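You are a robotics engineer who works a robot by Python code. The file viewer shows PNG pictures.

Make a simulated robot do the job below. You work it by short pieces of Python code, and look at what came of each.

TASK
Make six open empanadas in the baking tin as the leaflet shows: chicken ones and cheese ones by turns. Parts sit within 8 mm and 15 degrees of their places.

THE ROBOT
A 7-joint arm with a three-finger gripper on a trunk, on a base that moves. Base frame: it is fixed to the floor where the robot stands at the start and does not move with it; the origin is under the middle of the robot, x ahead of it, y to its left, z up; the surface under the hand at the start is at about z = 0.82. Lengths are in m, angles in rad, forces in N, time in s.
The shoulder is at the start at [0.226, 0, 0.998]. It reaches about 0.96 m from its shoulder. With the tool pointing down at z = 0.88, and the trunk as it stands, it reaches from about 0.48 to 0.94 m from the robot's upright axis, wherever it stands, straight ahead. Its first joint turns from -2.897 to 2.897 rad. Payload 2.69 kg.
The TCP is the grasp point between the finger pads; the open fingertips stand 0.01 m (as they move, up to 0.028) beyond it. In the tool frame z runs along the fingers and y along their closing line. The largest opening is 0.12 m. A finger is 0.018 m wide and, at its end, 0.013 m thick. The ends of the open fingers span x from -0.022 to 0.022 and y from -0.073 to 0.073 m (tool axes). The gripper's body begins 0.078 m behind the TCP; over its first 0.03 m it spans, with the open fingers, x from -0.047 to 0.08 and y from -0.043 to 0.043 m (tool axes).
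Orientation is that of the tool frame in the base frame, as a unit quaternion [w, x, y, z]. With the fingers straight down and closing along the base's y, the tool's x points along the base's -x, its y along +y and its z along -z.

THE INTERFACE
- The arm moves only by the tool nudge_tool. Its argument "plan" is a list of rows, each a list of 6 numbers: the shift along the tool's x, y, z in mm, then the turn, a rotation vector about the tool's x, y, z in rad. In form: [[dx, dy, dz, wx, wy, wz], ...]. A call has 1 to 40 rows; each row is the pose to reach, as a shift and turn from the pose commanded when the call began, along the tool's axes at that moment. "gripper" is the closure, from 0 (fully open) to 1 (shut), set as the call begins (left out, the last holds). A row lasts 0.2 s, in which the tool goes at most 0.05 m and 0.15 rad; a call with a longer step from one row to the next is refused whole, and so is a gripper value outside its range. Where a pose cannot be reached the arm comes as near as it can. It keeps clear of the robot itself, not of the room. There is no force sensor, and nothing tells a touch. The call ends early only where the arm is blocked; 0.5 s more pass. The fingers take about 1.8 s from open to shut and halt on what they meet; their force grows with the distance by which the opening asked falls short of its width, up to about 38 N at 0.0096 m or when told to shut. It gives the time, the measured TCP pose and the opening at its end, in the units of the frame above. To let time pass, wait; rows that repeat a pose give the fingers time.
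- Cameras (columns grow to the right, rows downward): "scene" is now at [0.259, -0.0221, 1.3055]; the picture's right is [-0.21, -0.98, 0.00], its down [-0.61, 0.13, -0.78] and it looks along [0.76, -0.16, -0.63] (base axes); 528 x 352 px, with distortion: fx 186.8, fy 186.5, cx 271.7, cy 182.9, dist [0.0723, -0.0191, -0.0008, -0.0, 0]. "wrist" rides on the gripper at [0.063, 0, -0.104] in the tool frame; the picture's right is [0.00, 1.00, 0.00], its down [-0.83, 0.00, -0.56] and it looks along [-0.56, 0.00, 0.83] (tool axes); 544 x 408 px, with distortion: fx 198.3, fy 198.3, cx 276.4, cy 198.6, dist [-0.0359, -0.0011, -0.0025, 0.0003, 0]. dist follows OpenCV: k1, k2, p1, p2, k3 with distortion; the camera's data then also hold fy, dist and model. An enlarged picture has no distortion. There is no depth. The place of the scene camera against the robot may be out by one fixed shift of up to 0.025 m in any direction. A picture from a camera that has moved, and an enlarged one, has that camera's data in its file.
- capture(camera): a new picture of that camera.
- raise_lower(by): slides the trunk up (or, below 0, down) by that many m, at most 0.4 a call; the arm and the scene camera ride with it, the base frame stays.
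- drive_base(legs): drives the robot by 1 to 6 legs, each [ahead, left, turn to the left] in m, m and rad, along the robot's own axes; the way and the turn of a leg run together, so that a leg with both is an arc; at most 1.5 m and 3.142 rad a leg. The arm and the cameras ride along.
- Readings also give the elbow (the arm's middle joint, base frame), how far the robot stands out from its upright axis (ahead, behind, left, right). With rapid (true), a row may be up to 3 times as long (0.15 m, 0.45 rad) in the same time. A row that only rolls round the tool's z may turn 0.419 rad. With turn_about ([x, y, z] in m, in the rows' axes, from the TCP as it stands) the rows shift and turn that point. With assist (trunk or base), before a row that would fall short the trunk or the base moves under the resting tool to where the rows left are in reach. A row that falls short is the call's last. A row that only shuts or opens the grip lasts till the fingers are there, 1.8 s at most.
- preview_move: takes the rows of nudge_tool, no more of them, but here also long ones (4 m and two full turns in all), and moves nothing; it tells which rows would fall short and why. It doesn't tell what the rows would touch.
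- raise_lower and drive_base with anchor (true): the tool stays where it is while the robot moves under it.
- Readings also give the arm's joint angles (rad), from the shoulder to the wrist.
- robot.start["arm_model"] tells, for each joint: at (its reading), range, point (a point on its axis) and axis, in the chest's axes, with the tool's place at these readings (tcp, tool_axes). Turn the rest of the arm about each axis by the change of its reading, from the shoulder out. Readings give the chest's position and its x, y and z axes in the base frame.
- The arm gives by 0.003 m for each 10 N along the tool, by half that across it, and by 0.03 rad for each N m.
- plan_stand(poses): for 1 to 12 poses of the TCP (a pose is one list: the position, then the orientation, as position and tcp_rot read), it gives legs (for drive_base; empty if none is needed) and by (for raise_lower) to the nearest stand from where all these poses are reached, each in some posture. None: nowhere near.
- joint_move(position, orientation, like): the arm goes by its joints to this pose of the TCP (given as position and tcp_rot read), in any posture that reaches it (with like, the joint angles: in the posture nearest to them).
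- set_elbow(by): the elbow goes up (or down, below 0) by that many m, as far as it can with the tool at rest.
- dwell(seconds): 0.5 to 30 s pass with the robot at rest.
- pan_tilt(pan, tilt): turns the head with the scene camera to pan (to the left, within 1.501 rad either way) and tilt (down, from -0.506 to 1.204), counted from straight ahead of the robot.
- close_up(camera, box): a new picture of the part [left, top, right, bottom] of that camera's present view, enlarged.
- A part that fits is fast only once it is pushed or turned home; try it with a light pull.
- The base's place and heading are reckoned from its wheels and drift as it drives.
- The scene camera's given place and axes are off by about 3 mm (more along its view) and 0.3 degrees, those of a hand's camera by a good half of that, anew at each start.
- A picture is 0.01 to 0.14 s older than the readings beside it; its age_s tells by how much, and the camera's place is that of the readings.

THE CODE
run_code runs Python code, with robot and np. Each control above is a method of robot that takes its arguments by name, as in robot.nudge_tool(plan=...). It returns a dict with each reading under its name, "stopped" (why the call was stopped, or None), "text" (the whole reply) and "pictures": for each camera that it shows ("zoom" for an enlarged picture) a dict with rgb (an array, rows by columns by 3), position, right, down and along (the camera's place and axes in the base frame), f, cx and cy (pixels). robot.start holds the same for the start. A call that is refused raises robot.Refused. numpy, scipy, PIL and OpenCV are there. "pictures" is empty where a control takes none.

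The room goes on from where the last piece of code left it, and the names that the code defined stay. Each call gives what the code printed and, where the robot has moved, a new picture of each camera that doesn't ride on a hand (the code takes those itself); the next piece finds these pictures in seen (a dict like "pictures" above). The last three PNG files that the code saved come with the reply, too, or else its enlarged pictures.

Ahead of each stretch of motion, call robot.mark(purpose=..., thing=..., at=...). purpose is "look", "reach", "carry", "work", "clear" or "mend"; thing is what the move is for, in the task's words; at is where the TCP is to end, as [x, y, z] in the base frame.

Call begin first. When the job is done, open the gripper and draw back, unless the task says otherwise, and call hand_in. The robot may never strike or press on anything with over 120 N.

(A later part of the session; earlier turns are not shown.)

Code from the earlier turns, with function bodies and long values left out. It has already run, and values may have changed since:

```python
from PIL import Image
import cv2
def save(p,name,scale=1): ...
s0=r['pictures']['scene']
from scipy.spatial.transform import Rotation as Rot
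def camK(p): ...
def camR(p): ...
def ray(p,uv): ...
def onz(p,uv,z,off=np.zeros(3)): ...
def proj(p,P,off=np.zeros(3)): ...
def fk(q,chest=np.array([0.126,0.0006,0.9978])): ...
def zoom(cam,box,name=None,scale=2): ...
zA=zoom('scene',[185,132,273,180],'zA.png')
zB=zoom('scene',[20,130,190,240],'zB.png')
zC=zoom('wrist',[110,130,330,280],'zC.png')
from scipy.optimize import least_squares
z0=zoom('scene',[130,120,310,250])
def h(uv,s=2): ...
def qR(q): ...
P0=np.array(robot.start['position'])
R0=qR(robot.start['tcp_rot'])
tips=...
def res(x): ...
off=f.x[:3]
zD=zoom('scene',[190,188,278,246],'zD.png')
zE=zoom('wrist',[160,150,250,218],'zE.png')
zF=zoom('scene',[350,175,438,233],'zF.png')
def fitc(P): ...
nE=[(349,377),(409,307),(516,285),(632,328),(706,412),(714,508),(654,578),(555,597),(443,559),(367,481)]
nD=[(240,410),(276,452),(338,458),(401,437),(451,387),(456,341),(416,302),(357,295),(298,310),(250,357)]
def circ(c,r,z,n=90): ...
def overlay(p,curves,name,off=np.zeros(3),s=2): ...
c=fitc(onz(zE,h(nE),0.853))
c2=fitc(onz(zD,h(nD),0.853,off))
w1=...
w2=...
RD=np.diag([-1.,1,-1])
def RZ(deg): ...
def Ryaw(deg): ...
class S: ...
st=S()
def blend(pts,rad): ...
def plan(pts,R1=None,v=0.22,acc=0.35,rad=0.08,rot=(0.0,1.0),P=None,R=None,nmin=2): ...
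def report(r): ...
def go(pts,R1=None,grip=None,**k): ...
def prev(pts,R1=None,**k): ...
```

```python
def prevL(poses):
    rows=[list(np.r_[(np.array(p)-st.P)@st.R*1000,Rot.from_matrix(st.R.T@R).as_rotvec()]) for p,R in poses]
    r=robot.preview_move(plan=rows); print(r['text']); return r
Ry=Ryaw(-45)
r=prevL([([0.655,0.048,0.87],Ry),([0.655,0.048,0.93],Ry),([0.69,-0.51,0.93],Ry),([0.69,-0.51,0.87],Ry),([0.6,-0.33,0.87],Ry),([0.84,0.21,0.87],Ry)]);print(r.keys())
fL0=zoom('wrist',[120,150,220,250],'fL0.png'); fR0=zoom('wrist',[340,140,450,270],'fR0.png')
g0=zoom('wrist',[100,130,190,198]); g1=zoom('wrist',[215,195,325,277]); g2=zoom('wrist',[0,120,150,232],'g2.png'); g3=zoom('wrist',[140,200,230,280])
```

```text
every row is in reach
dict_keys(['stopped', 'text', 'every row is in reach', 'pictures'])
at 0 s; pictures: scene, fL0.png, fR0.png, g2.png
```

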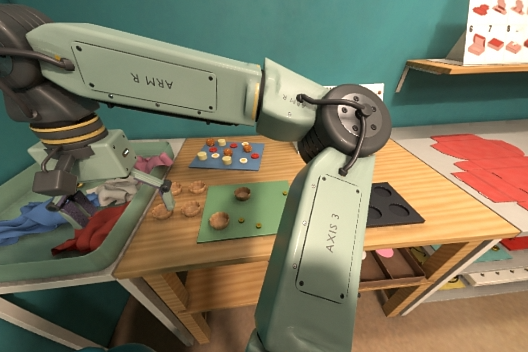

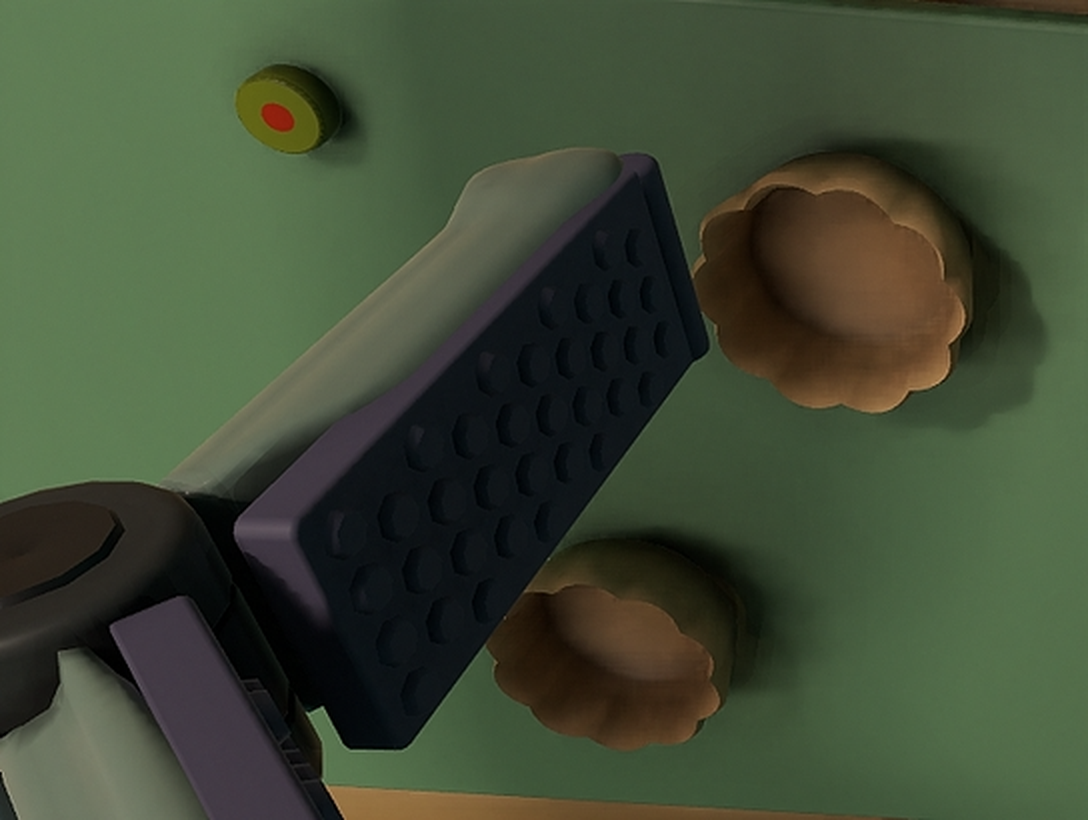

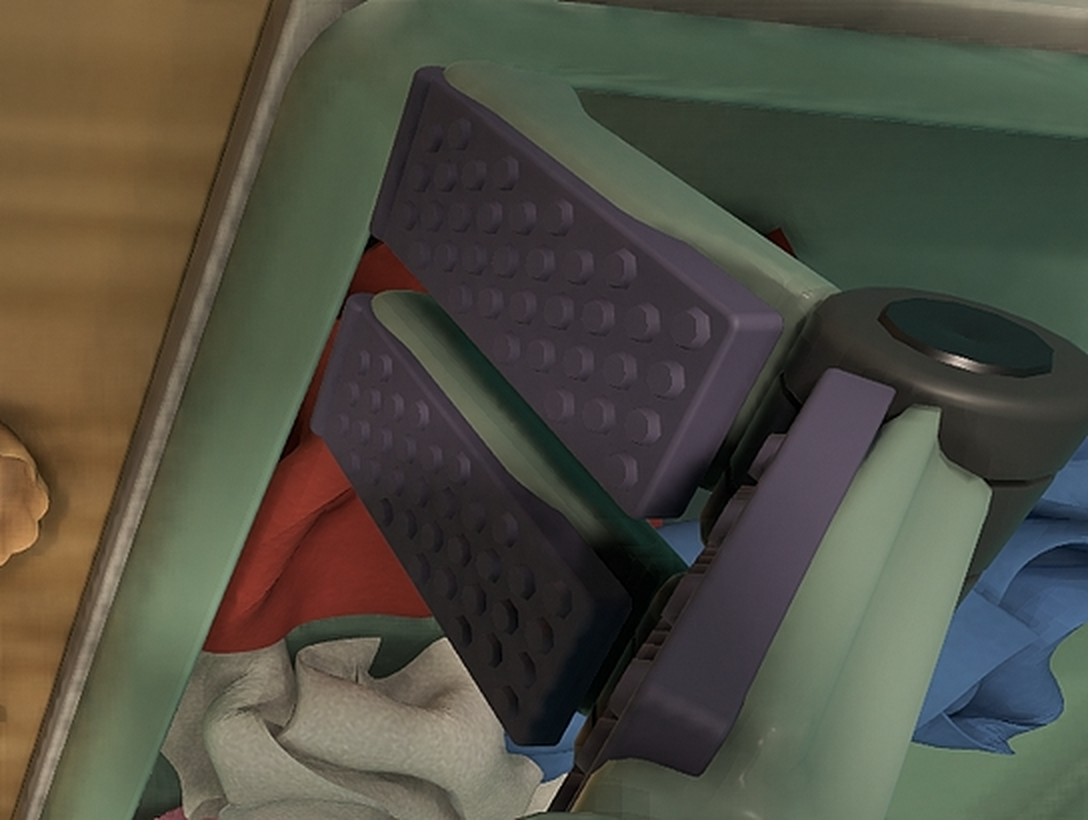

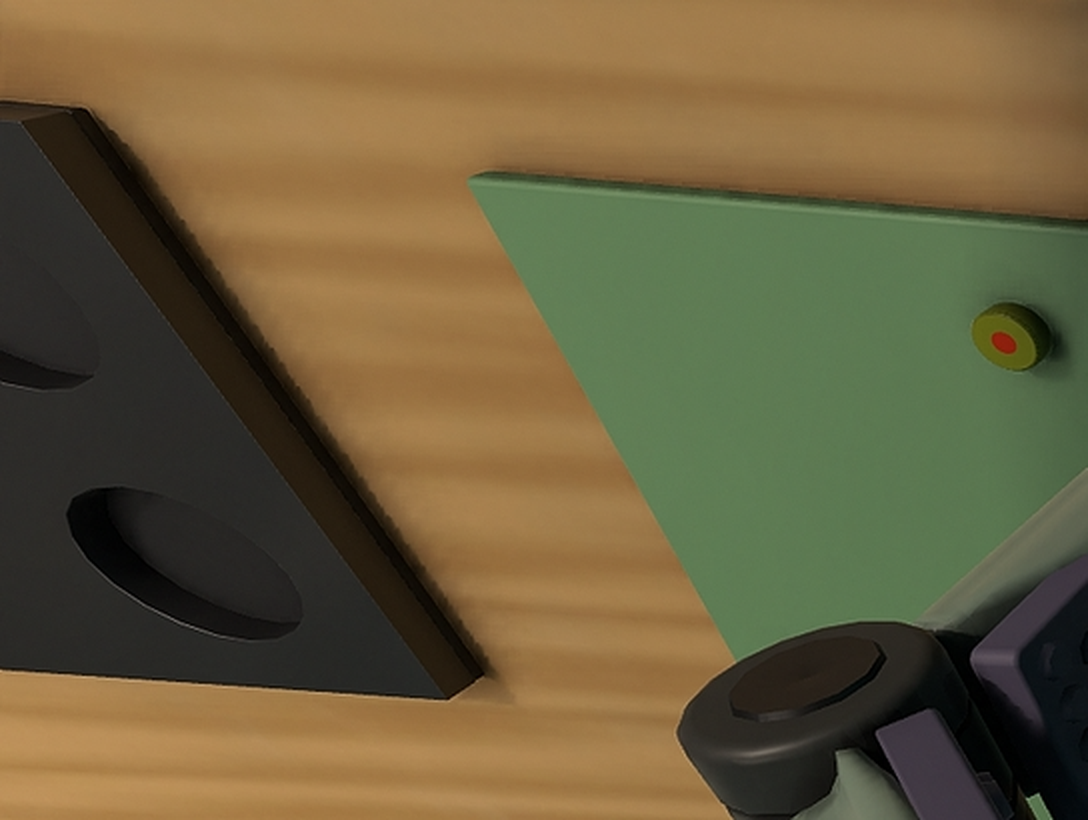

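```python
def totool(p,P,R):
    q=dict(p); q['position']=R.T@(np.array(p['position'])-P)
    for k in('right','down','along'): q[k]=R.T@np.array(p[k])
    return q
tL,tR=totool(fL0,P0,R0),totool(fR0,P0,R0)
print(tL['position'],tL['right'],tL['down'],tL['along'])
obs=[(tL,(0.009,-0.06),(656,156)),(tL,(-0.009,-0.06),(711,350)),(tR,(0.022,0.06),(415,68)),(tR,(0.004,0.06),(369,234)),(tR,(-0.004,0.06),(346,294)),(tR,(-0.022,0.06),(310,430))]
f=least_squares(lambda x:np.concatenate([proj(p,np.r_[xy,0.01],x)-h(uv) for p,xy,uv in obs]),np.zeros(3))
print(f.x,tL['position']+f.x,f.fun)
robot.mark(purpose='reach',thing='pastry shell',at=[0.655,0.048,0.868])
r=go([[0.655,0.048,0.915]],Ryaw(-45),grip=1-0.068/0.12)
print(r['pictures'].keys())
w1=robot.capture(camera='wrist')['pictures']['wrist']; save(w1,'w1.png',2)
t=totool(w1,np.array(r['position']),qR(r['tcp_rot']));print(t['position'],t['right'],t['down'],t['along'])
t=totool(w1,st.P,st.R);print(t['position'],t['right'],t['down'],t['along'])
print(fk(r['joint angles'],np.array(r['chest position']))[0])
s1=robot.capture(camera='scene')['pictures']['scene']; save(s1,'s1.png',2)
```

```text
[ 0.0618  0.0007 -0.1026] [0.005  1.     0.0007] [-0.8314  0.0046 -0.5558] [-0.5558  0.0022  0.8314]
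[ 0.0014 -0.001  -0.0019] [ 0.0632 -0.0003 -0.1045] [-0.0064  0.2571 -0.0662 -0.4044  0.4904  0.1826 -0.8805 -0.8697  0.9674  1.5859 -0.5511 -0.7827]
t 2.5 stop None P [0.6546 0.0484 0.9149] err mm [-0.4  0.4 -0.1] rot err [ 0.0011 -0.0026 -0.0005] gap 0.0682 
  q [0.932, 1.88, -1.361, 1.97, -1.208, 1.632, -1.274] elbow [0.4571, -0.2525, 1.1163] chest [0.126, 0.0006, 0.998]
dict_keys([])
[ 0.0649 -0.0003 -0.104 ] [0.0057 1.     0.0001] [-0.8315  0.0048 -0.5556] [-0.5556  0.0031  0.8314]
[ 0.0655 -0.0005 -0.1038] [ 0.0052  1.     -0.0025] [-0.8309  0.003  -0.5565] [-0.5565  0.0049  0.8308]
[0.6551 0.0492 0.9149]
at 2 s; pictures: scene, w1.png, s1.png
```

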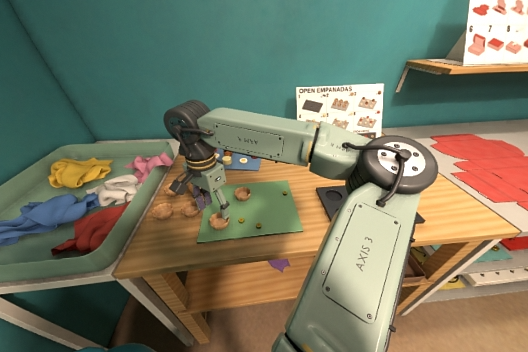

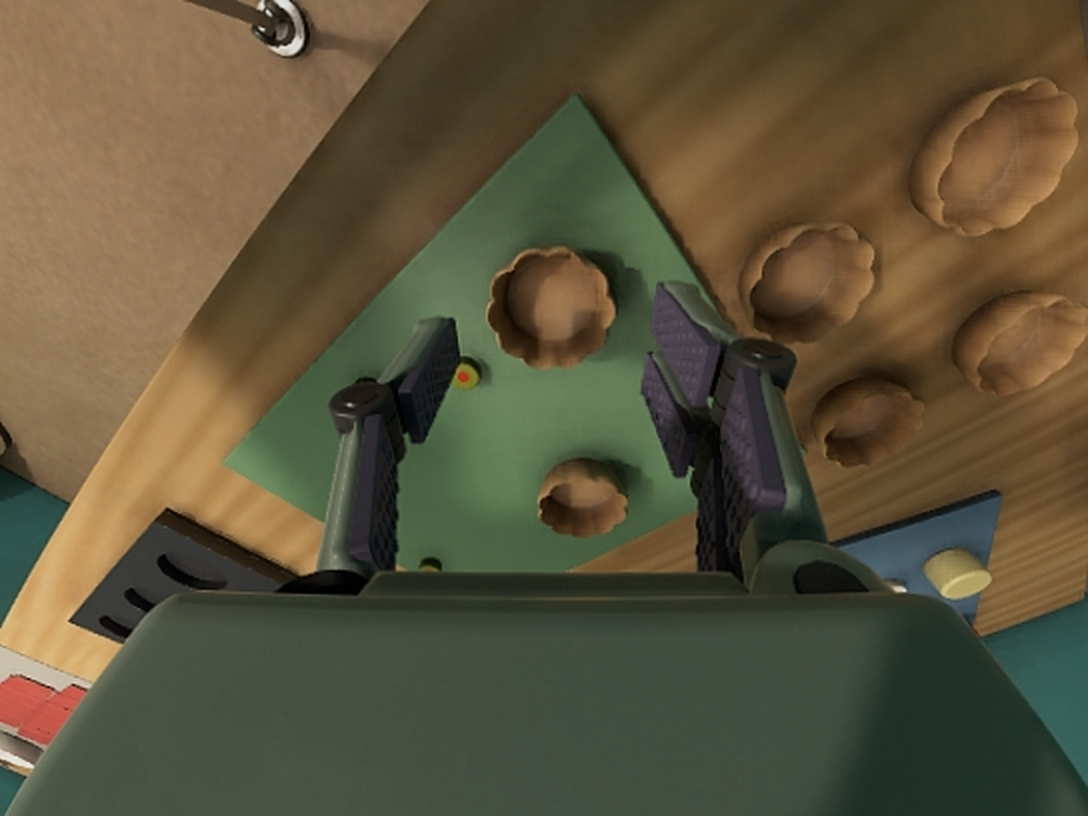

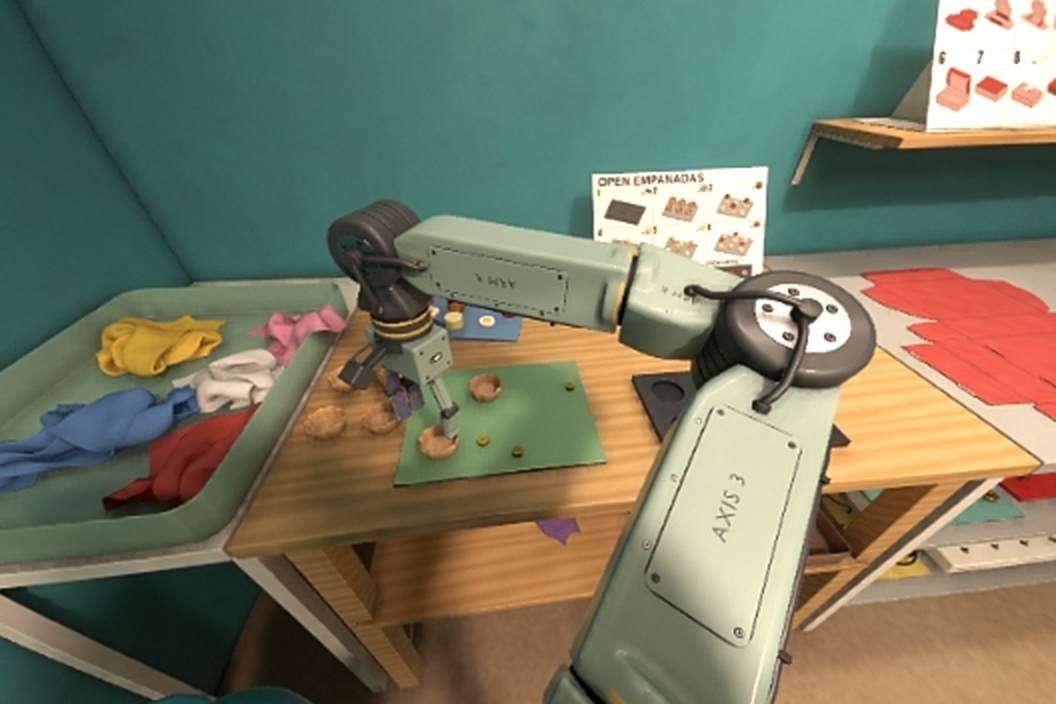

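```python
zL=zoom('scene',[294,80,386,141],'zL.png')
h1=zoom('wrist',[200,100,350,212],'h1.png')
h2=zoom('wrist',[100,30,400,255],'h2.png')
```

```text
at 2 s; pictures: zL.png, h1.png, h2.png
```

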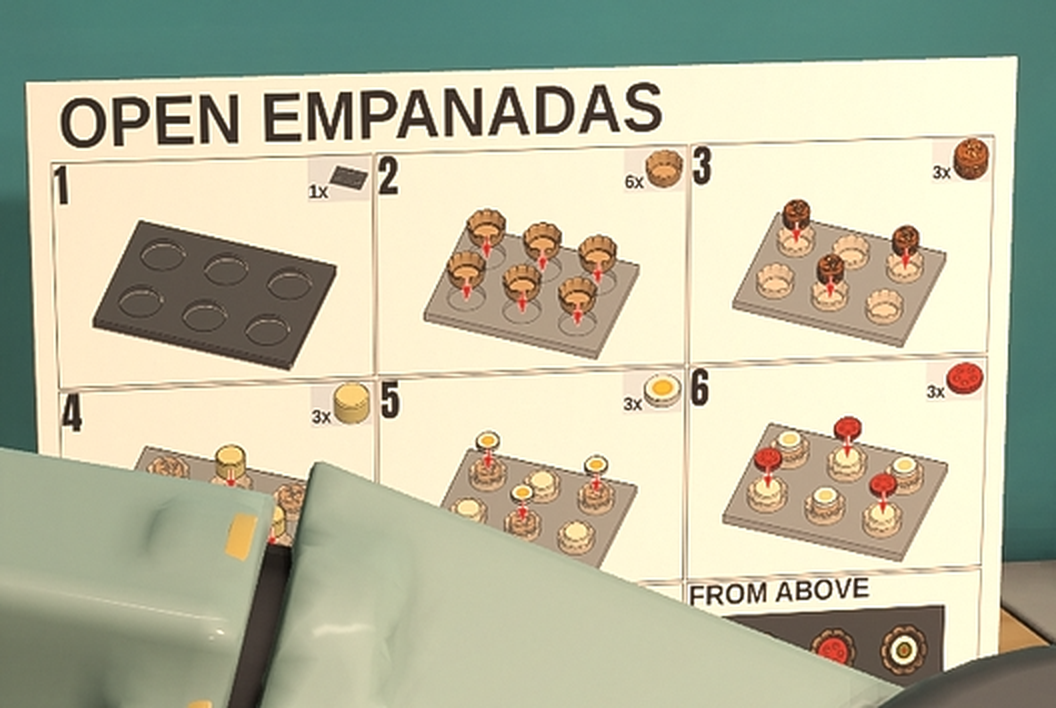

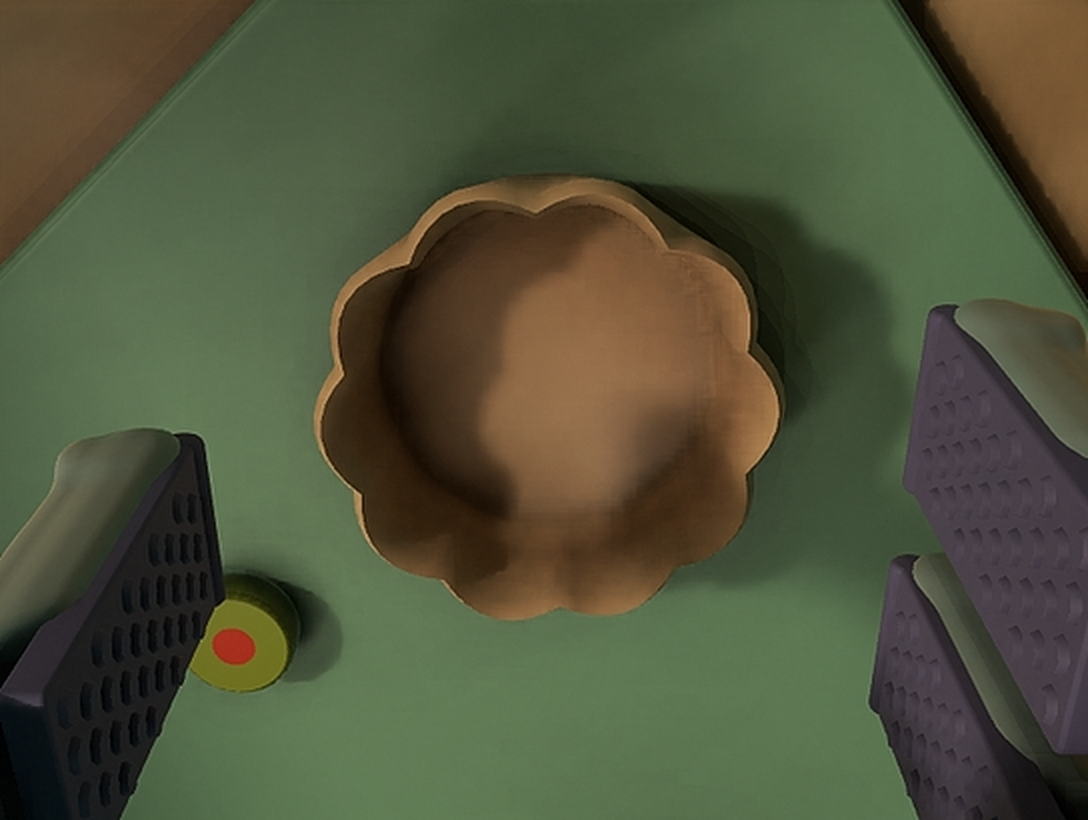

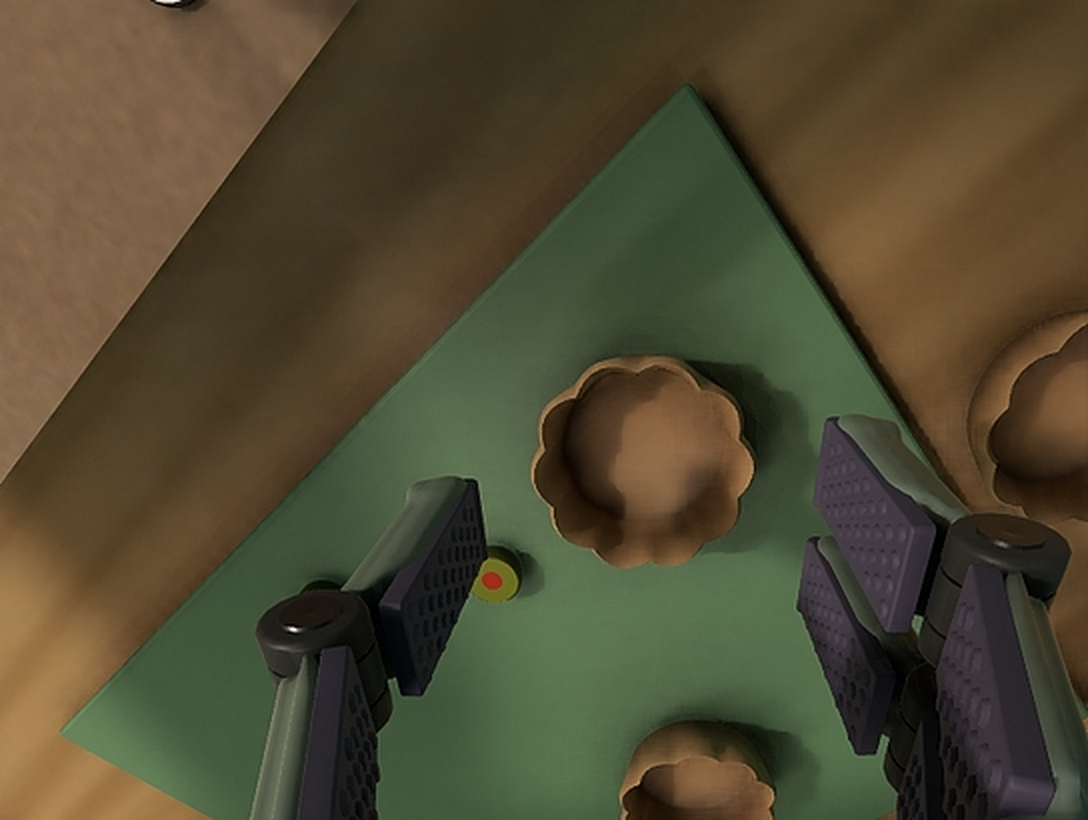

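```python
def tri(obs):
    A=np.zeros((3,3));b=np.zeros(3);L=[]
    for p,uv,o in obs:
        v=ray(p,uv)[0];c=np.array(p['position'])+o;M=np.eye(3)-np.outer(v,v);A+=M;b+=M@c;L.append((M,c))
    X=np.linalg.solve(A,b);return X,[round(float(np.linalg.norm(M@(X-c))*1000),2) for M,c in L]
Z=np.zeros(3)
n1=[(536,214),(667,251),(748,351),(745,474),(678,567),(561,607),(443,580),(361,494),(343,371),(413,265)]
for z in (0.845,0.85,0.853,0.856,0.86):
    print(z,fitc(onz(zE,h(nE),z)),fitc(onz(h1,h(n1),z)))
print(tri([(zE,h((981,38)),Z),(h2,h((689,90)),Z)]))
print(tri([(g2,h((470,181)),Z),(h2,h((63,733)),Z)]))
print(tri([(zD,h((610,386)),off),(h1,h((233,647)),Z)]))
CAM=np.array([0.0632,-0.0003,-0.1045])
CR=np.stack([[0.0053,1,0.0004],[-0.8314,0.0047,-0.5557],[-0.5557,0.0026,0.8314]],1)
def tcam(p):
    q=dict(p);q['position']=CAM.copy();q['right'],q['down'],q['along']=CR.T;return q
def wcam(p,P,R):
    q=dict(p);q['position']=P+R@CAM;q['right'],q['down'],q['along']=(R@CR).T;return q
t1=tcam(h1)
ob=[((0.009,-1),(203,435)),((-0.009,-1),(225,600)),((0.022,1),(930,307)),((0.004,1),(902,484)),((-0.004,1),(892,556)),((-0.022,1),(868,702))]
f=least_squares(lambda x:np.concatenate([proj(t1,[xy[0]+x[2],xy[1]*x[0]+x[3],x[1]])-h(uv) for xy,uv in ob]),[0.034,0.02,0,0]);print(f.x,f.fun)
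hc=wcam(h1,st.P,st.R); zc=wcam(zE,np.array([0.5482,0.169,1.038]),RD)
for z in (0.845,0.85,0.853,0.856,0.86):
    print(z,fitc(onz(zc,h(nE),z)),fitc(onz(hc,h(n1),z)))
```

```text
0.845 [0.6605 0.0435 0.0265 0.0002] [0.6586 0.0438 0.0268 0.0002]
0.85 [0.6575 0.0456 0.026  0.0002] [0.6571 0.0452 0.026  0.0002]
0.853 [0.6558 0.0469 0.0258 0.0002] [0.6563 0.0461 0.0255 0.0002]
0.856 [0.654  0.0482 0.0255 0.0002] [0.6554 0.047  0.0251 0.0002]
0.86 [0.6516 0.0499 0.0251 0.0001] [0.6543 0.0481 0.0245 0.0002]
(array([0.6063, 0.1105, 0.8231]), [0.08, 0.08])
(array([ 0.5812, -0.1959,  0.8247]), [0.15, 0.15])
(array([ 0.6507, -0.0129,  0.8414]), [0.78, 0.78])
[ 0.0346  0.0266 -0.0002  0.0001] [-0.1636 -0.1157  0.1846 -1.7552 -0.1973 -0.1203  0.1273  0.7541 -0.3514  0.5596  0.4593  0.6864]
0.845 [0.6606 0.0425 0.0266 0.0002] [0.6601 0.0419 0.0269 0.0002]
0.85 [0.6576 0.0446 0.0261 0.0002] [0.6587 0.0433 0.0261 0.0002]
0.853 [0.6559 0.0459 0.0259 0.0002] [0.6578 0.0442 0.0256 0.0002]
0.856 [0.6541 0.0471 0.0256 0.0002] [0.6569 0.045  0.0252 0.0002]
0.86 [0.6517 0.0488 0.0253 0.0001] [0.6558 0.0462 0.0246 0.0002]
at 2 s; pictures: none, as the robot has not moved
```

```python
h3=zoom('wrist',[350,30,544,260],'h3.png')
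h4=zoom('wrist',[20,220,160,325],'h4.png')
zG=zoom('scene',[140,150,310,250],'zG.png')
print(h3['f'],h3['cx'],h3['cy'],h3['rgb'].shape)
```

```text
313.1 -27.7 301.0 (410, 544, 3)
at 2 s; pictures: h3.png, h4.png, zG.png
```

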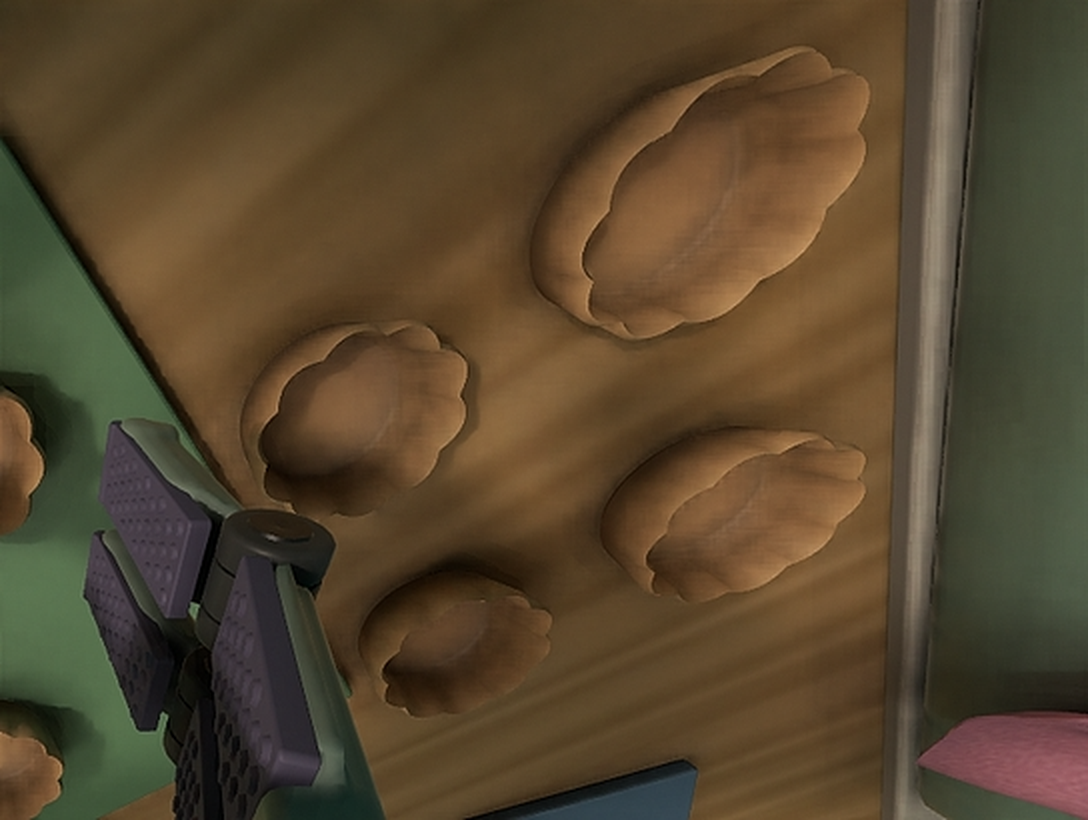

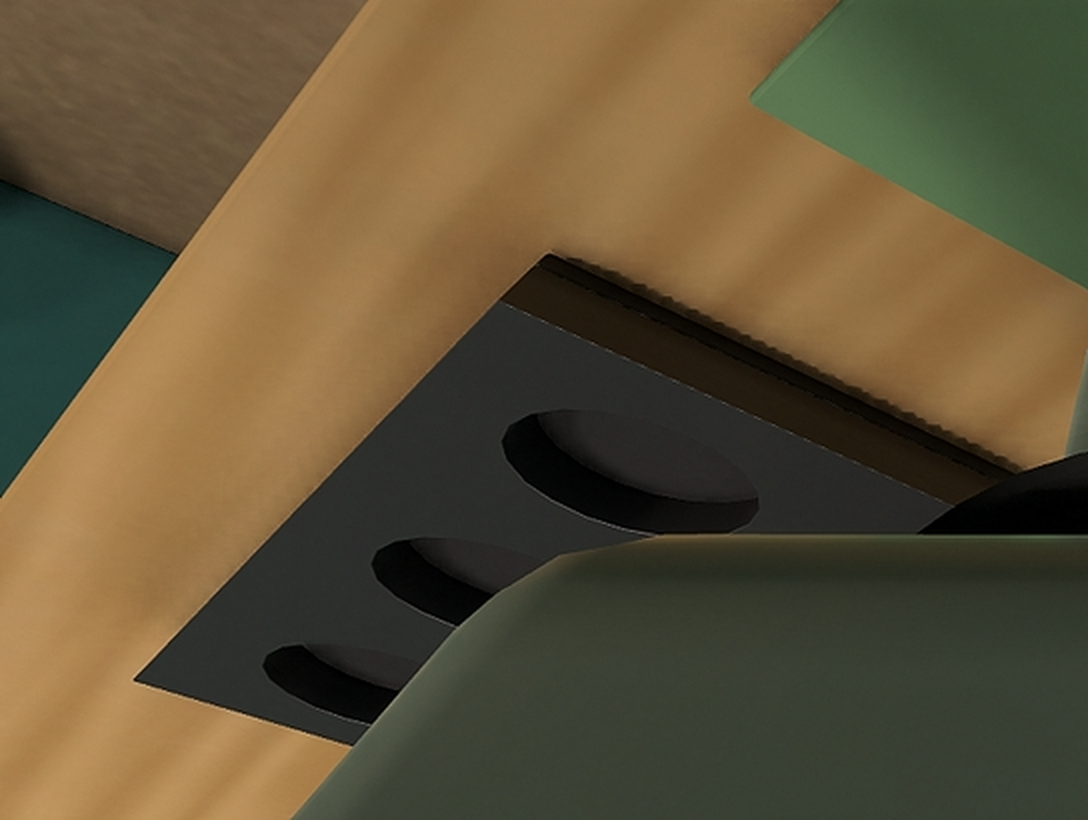

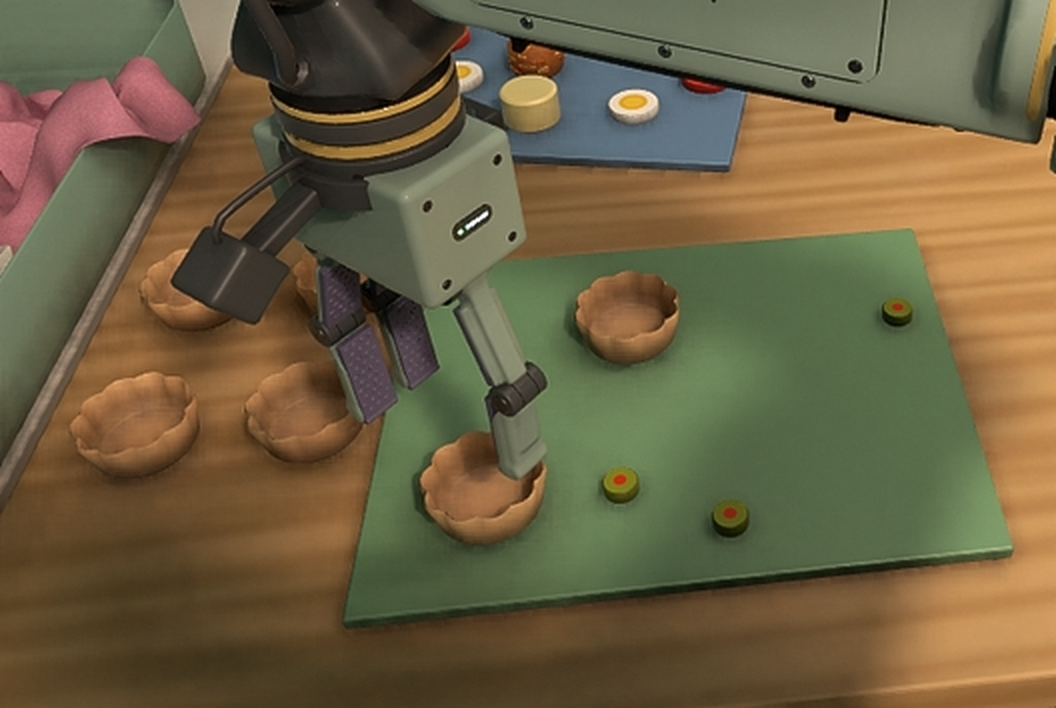

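```python
save(g1,'g1.png',2)
zH=zoom('scene',[170,175,258,234],'zH.png')
zI=zoom('scene',[270,172,358,240],'zI.png')
```

```text
at 2 s; pictures: g1.png, zH.png, zI.png
```

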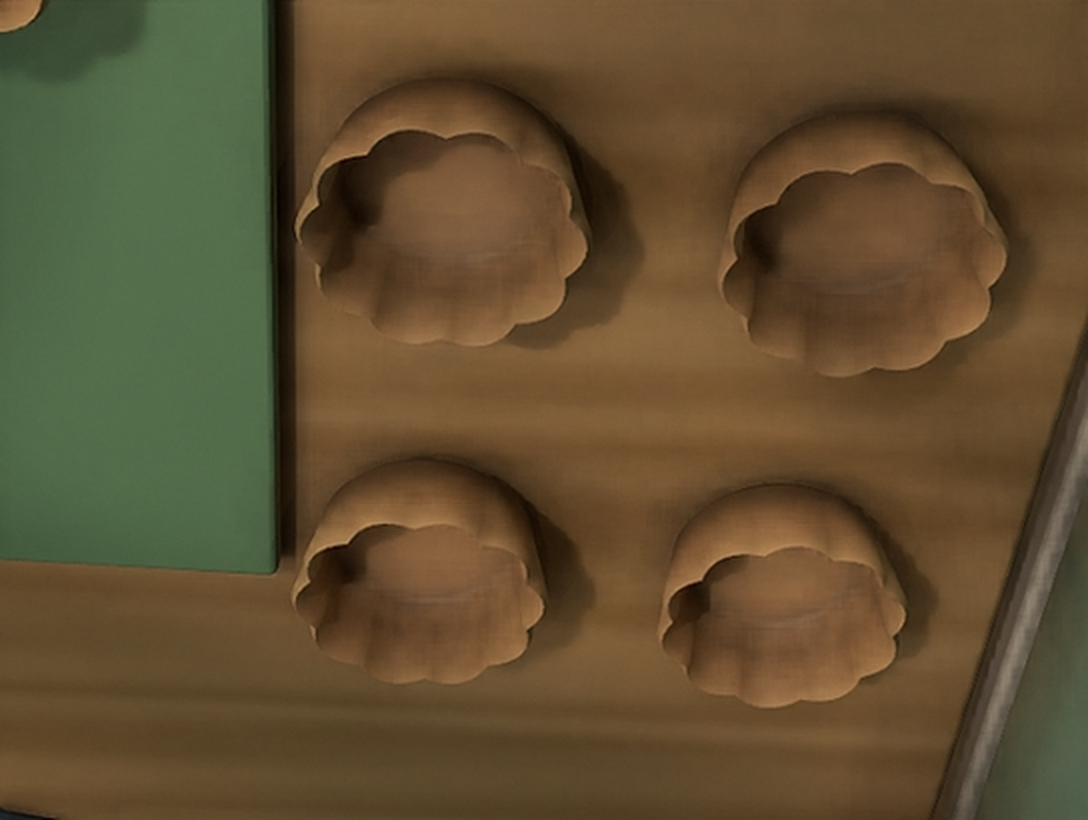

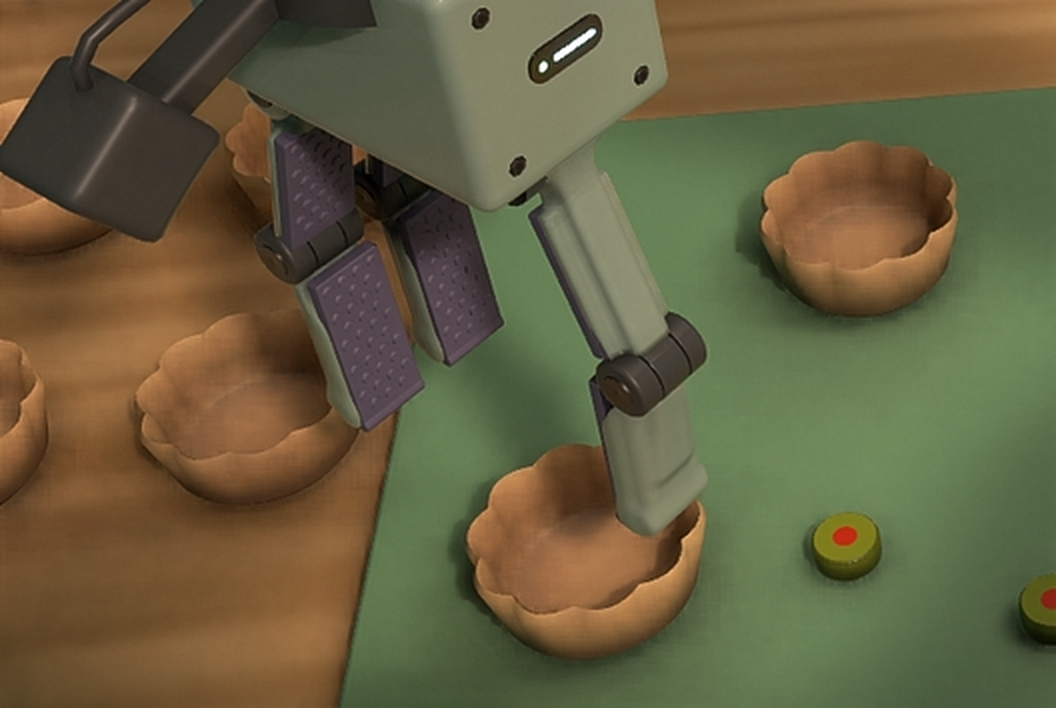

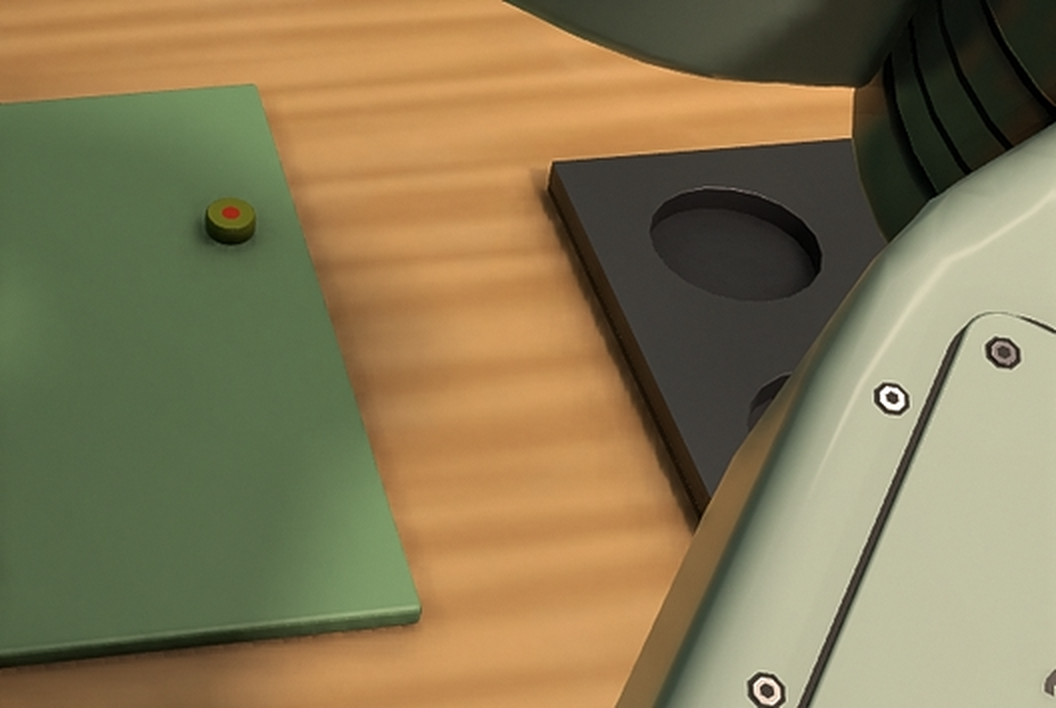

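```python
def rv(x): return Rot.from_rotvec(x).as_matrix()
def setcam(p,pos,R):
    q={k:p[k] for k in p if k in('f','fy','cx','cy','dist','rgb')};q['position']=pos;q['right'],q['down'],q['along']=R.T;return q
def pp(p,pos,R,X):
    Q=(np.array(X)-pos)@R; return np.array([p['f']*Q[0]/Q[2]+p['cx'],p['f']*Q[1]/Q[2]+p['cy']])
U,_,Vt=np.linalg.svd(CR);CR=U@Vt
pts={'gNL':('g',[('0',zE,(981,38)),('1',h2,(689,90)),('s',zD,(88,655))]),
'gNR':('g',[('0',g2,(470,181)),('1',h4,(751,99)),('s',zI,(419,609))]),
'gFL':('g',[('0',g1,(273,571)),('s',z0,(455,360))]),
'tNL':('t',[('0',g2,(22,123)),('1',h4,(500,301))]),
'tFL':('t',[('0',g2,(448,699)),('s',zI,(554,163))]),
'tNR':('t',[('1',h4,(135,680)),('s',zF,(896,545))]),
'tFR':('t',[('s',zF,(461,86))]),
'bNL':('b',[('1',h3,(697,770)),('s',zA,(40,486))]),
'bNR':('b',[('0',zC,(297,717)),('s',zA,(882,522))]),
'o1':('o',[('0',fL0,(278,117)),('s',zD,(820,449))]),
'o2':('o',[('1',h1,(233,647)),('s',zD,(610,386))]),
'o3':('o',[('s',zI,(231,213))]),}
A=onz(zE,h(nE),0.85);B=onz(h1,h(n1),0.85);C=onz(zD,h(nD),0.85,off)
for i in range(10):
    j=np.argmin(np.linalg.norm((B-B.mean(0))-(A[i]-A.mean(0)),axis=1));k=np.argmin(np.linalg.norm((C-C.mean(0))-(A[i]-A.mean(0)),axis=1))
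    pts['n%d'%i]=('n',[('0',zE,nE[i]),('1',h1,n1[j]),('s',zD,nD[k])])
zs=dict(g=0.826,t=0.834,b=0.826,o=0.836,n=0.848);zk=list(zs)
PW=[np.array([0.5484,0.1692,1.0378]),np.array([0.6549,0.0485,0.9149])];RW=[RD,Ryaw(-45)]
SP=np.array(s0['position']);SR=camR(zD)
tipobs=[(0,'s',zB,t[:2],uv) for t,uv in tips]+[(0,'0',p,xy,uv) for p,xy,uv in [(fL0,(0.009,-0.06),(656,156)),(fL0,(-0.009,-0.06),(711,350)),(fR0,(0.022,0.06),(415,68)),(fR0,(0.004,0.06),(369,234)),(fR0,(-0.004,0.06),(346,294)),(fR0,(-0.022,0.06),(310,430))]]
tipobs+=[(1,'1',h1,xy,uv) for xy,uv in ob]+[(1,'s',zH,xy,uv) for xy,uv in [((0.022,1),(367,431)),((0.004,1),(424,387)),((-0.004,1),(451,364)),((-0.022,1),(504,325))]]
def unpack(x):
    T=[(PW[i]+x[6*i:6*i+3],rv(x[6*i+3:6*i+6])@RW[i]) for i in range(2)]
    cp,cr=CAM+x[12:15],rv(x[15:18])@CR
    V={str(i):(T[i][0]+T[i][1]@cp,T[i][1]@cr) for i in range(2)}
    V['s']=(SP+x[18:21],rv(x[21:24])@SR);return T,V
def res(x):
    T,V=unpack(x);r=[x[0:3]/0.0007,x[3:6]/0.003,x[6:9]/0.0007,x[9:12]/0.003,x[12:15]/0.002,x[15:18]/0.003,x[18:21]/0.02,x[21:24]/0.005,[(x[24]-0.01)/0.0005],[(x[26]-0.0341)/0.0004]]
    for i,(k,(zz,o)) in enumerate(pts.items()):
        X=np.r_[x[32+2*i:34+2*i],x[27+zk.index(zz)]]
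        for v,p,uv in o: r.append((pp(p,*V[v],X)-h(uv))/(1.5 if zz=='n' else 1.0))
    for i,v,p,xy,uv in tipobs:
        X=T[i][0]+T[i][1]@np.array([xy[0],np.sign(xy[1])*(0.06 if i==0 else x[26]),x[24+i]])
        r.append((pp(p,*V[v],X)-h(uv))/1.5)
    return np.concatenate(r)
x0=np.r_[np.zeros(18),off,0,0,0,0.01,0.0266,0.0343,list(zs.values()),np.concatenate([onz(o[0][1],h(o[0][2]),zs[zz])[:2] for zz,o in pts.values()])]
f=least_squares(res,x0,x_scale=0.001);x=f.x;sd=np.sqrt(np.diag(np.linalg.inv(f.jac.T@f.jac)))
print(x[:24].reshape(-1,3));print(x[24:27],dict(zip(zk,x[27:32].round(4))),sd[24:32]);print(np.sqrt(np.mean(f.fun**2)),np.abs(f.fun).max())
for i,k in enumerate(pts):print(k,x[32+2*i:34+2*i])
print(fitc(x[32+24:].reshape(-1,2)))
xBA=x.copy()
```

```text
[[ 0.0002 -0.0004  0.0002]
 [ 0.0009 -0.0025 -0.0011]
 [-0.0002  0.0005 -0.0002]
 [ 0.0015  0.001   0.0005]
 [ 0.0001 -0.0002  0.0001]
 [-0.001  -0.0012  0.0012]
 [ 0.0026 -0.0086 -0.0145]
 [-0.      0.0059  0.    ]]
[0.01   0.026  0.0344] {'g': np.float64(0.8249), 't': np.float64(0.8315), 'b': np.float64(0.8219), 'o': np.float64(0.8352), 'n': np.float64(0.8505)} [0.0005 0.0006 0.0001 0.0013 0.0016 0.0024 0.0013 0.0012]
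0.5554718865043565 1.8427201662788093
gNL [0.6068 0.1095]
gNR [ 0.5814 -0.1969]
gFL [0.8543 0.0889]
tNL [ 0.5655 -0.2921]
tFL [ 0.7533 -0.3085]
tNR [ 0.5403 -0.5689]
tFR [ 0.7278 -0.5853]
bNL [1.0136 0.1815]
bNR [ 0.9252 -0.116 ]
o1 [ 0.6224 -0.068 ]
o2 [ 0.6538 -0.0184]
o3 [ 0.7471 -0.185 ]
n0 [0.6473 0.0205]
n1 [0.6353 0.0318]
n2 [0.6324 0.0473]
n3 [0.6386 0.0619]
n4 [0.6523 0.0699]
n5 [0.6683 0.0686]
n6 [0.6806 0.0577]
n7 [0.6842 0.0425]
n8 [0.6776 0.0273]
n9 [0.6637 0.019 ]
[0.6582 0.0445 0.0261 0.0001]
at 2 s; pictures: none, as the robot has not moved
```

```python
CAM=CAM+xBA[12:15];CR=rv(xBA[15:18])@CR
SOFF=xBA[18:21].copy();SROT=rv(xBA[21:24])
def G(gap): return float(np.clip(1-gap/0.12,0,1))
def grip(gap):
    r=robot.nudge_tool(plan=[[0,0,0,0,0,0]],gripper=G(gap)); report(r); return r
go([[0.658,0.0442,0.895],[0.658,0.0442,0.866]],v=0.12,acc=0.25)
grip(0.050)
k1=zoom('wrist',[200,125,350,237],'k1.png')
kS=zoom('scene',[175,185,263,244],'kS.png')
```

```text
t 3.8 stop None P [0.6579 0.0437 0.8652] err mm [-0.1 -0.5 -0.8] rot err [ 0.0003 -0.0045  0.0014] gap 0.0682 
  q [0.937, 1.82, -1.452, 2.011, -1.299, 1.567, -1.269] elbow [0.4594, -0.2616, 1.0909] chest [0.126, 0.0006, 0.9981]
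t 4.5 stop None P [0.6579 0.0437 0.8653] err mm [-0.1 -0.5 -0.7] rot err [ 0.0003 -0.0045  0.0014] gap 0.0557 
  q [0.937, 1.819, -1.45, 2.011, -1.299, 1.567, -1.269] elbow [0.4594, -0.2616, 1.0909] chest [0.126, 0.0006, 0.998]
at 5 s; pictures: scene, k1.png, kS.png
```

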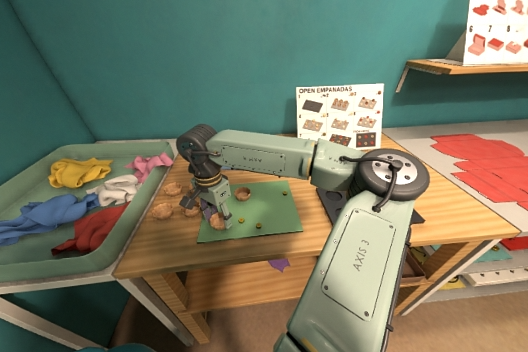

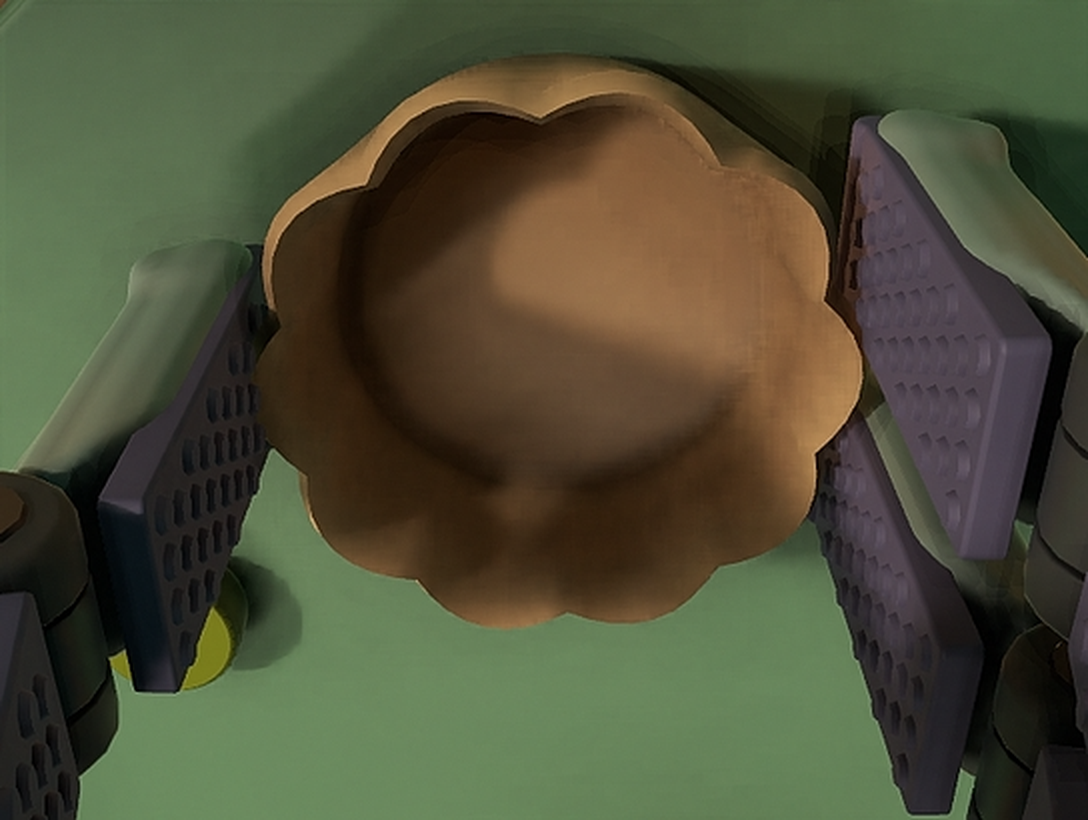

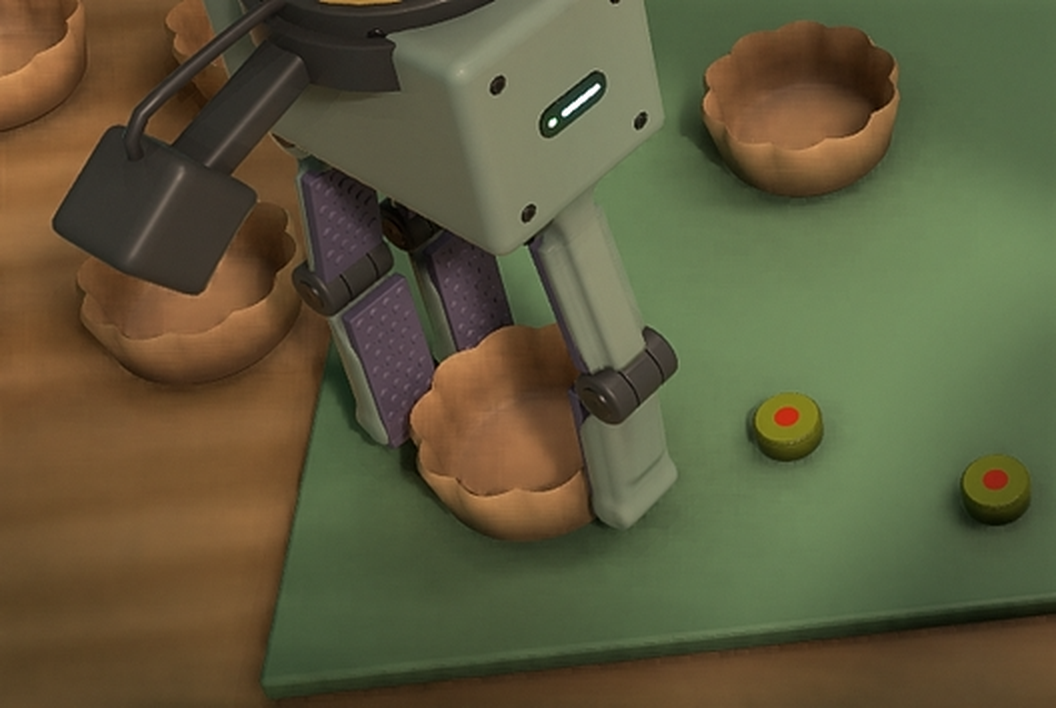

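```python
def tcam(p): return setcam(p,CAM.copy(),CR)
def wcam(p,P=None,R=None):
    P=st.P if P is None else P;R=st.R if R is None else R
    return setcam(p,P+R@CAM,R@CR)
def scam(p): return setcam(p,np.array(p['position'])+SOFF,SROT@camR(p))
nk=[(541,122),(721,167),(826,301),(815,453),(718,567),(568,612),(417,579),(305,475),(280,325),(368,188)]
for z in (0.013,0.015,0.017): print(z,fitc(onz(tcam(k1),h(nk),z)))
print('olive2',onz(wcam(h1,np.array([0.6547,0.049,0.9147])),h((233,647)),0.8352))
tin=np.array([0.6467,-0.4387,np.radians(-5.1)])
def wells(t,pu=0.09,pv=0.09):
    u=np.array([np.cos(t[2]),np.sin(t[2])]);v=np.array([-u[1],u[0]])
    return {a+b:t[:2]+u*i*pu+v*j*pv for a,i in(('F',0.5),('N',-0.5)) for b,j in(('L',1),('M',0),('R',-1))}
W=wells(tin);print(W)
print(fitc(onz(scam(zF),h([(475,380),(498,352),(530,342),(570,345),(620,361),(665,389),(700,424),(716,456),(712,480),(690,497),(650,502),(600,494),(550,472),(510,442),(483,410)]),0.8315)),fitc(onz(scam(zF),h(w2),0.8315)))
w=W['FR']
robot.mark(purpose='carry',thing='pastry shell',at=[w[0],w[1],0.865])
go([[0.658,0.0442,0.945],[w[0],w[1],0.945],[w[0],w[1],0.897]],rad=0.09)
w2p=robot.capture(camera='wrist')['pictures']['wrist']; save(w2p,'w2.png',2)
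k2=zoom('wrist',[200,85,350,237],'k2.png')
s2=robot.capture(camera='scene')['pictures']['scene']; save(s2,'s2.png',2)
```

```text
0.013 [ 0.0007 -0.      0.0256  0.0002]
0.015 [-0.0004 -0.      0.026   0.0002]
0.017 [-0.0014 -0.      0.0264  0.0002]
olive2 [ 0.6539 -0.0185  0.8352]
{'FL': array([ 0.6995, -0.3531]), 'FM': array([ 0.6915, -0.4427]), 'FR': array([ 0.6835, -0.5323]), 'NL': array([ 0.6099, -0.3451]), 'NM': array([ 0.6019, -0.4347]), 'NR': array([ 0.5939, -0.5243])}
[ 0.594  -0.5242  0.0287  0.0006] [ 0.6834 -0.5318  0.0289  0.0004]
t 8.6 stop None P [ 0.6826 -0.5324  0.8968] err mm [-0.9214 -0.0561 -0.2   ] rot err [-0.0008 -0.0018  0.0032] gap 0.0557 
  q [1.127, 1.754, -1.522, 0.524, -1.522, 1.752, -2.953] elbow [0.4061, -0.3059, 1.064] chest [0.1265, -0.0001, 0.9965]
at 9 s; pictures: scene, w2.png, k2.png, s2.png
```

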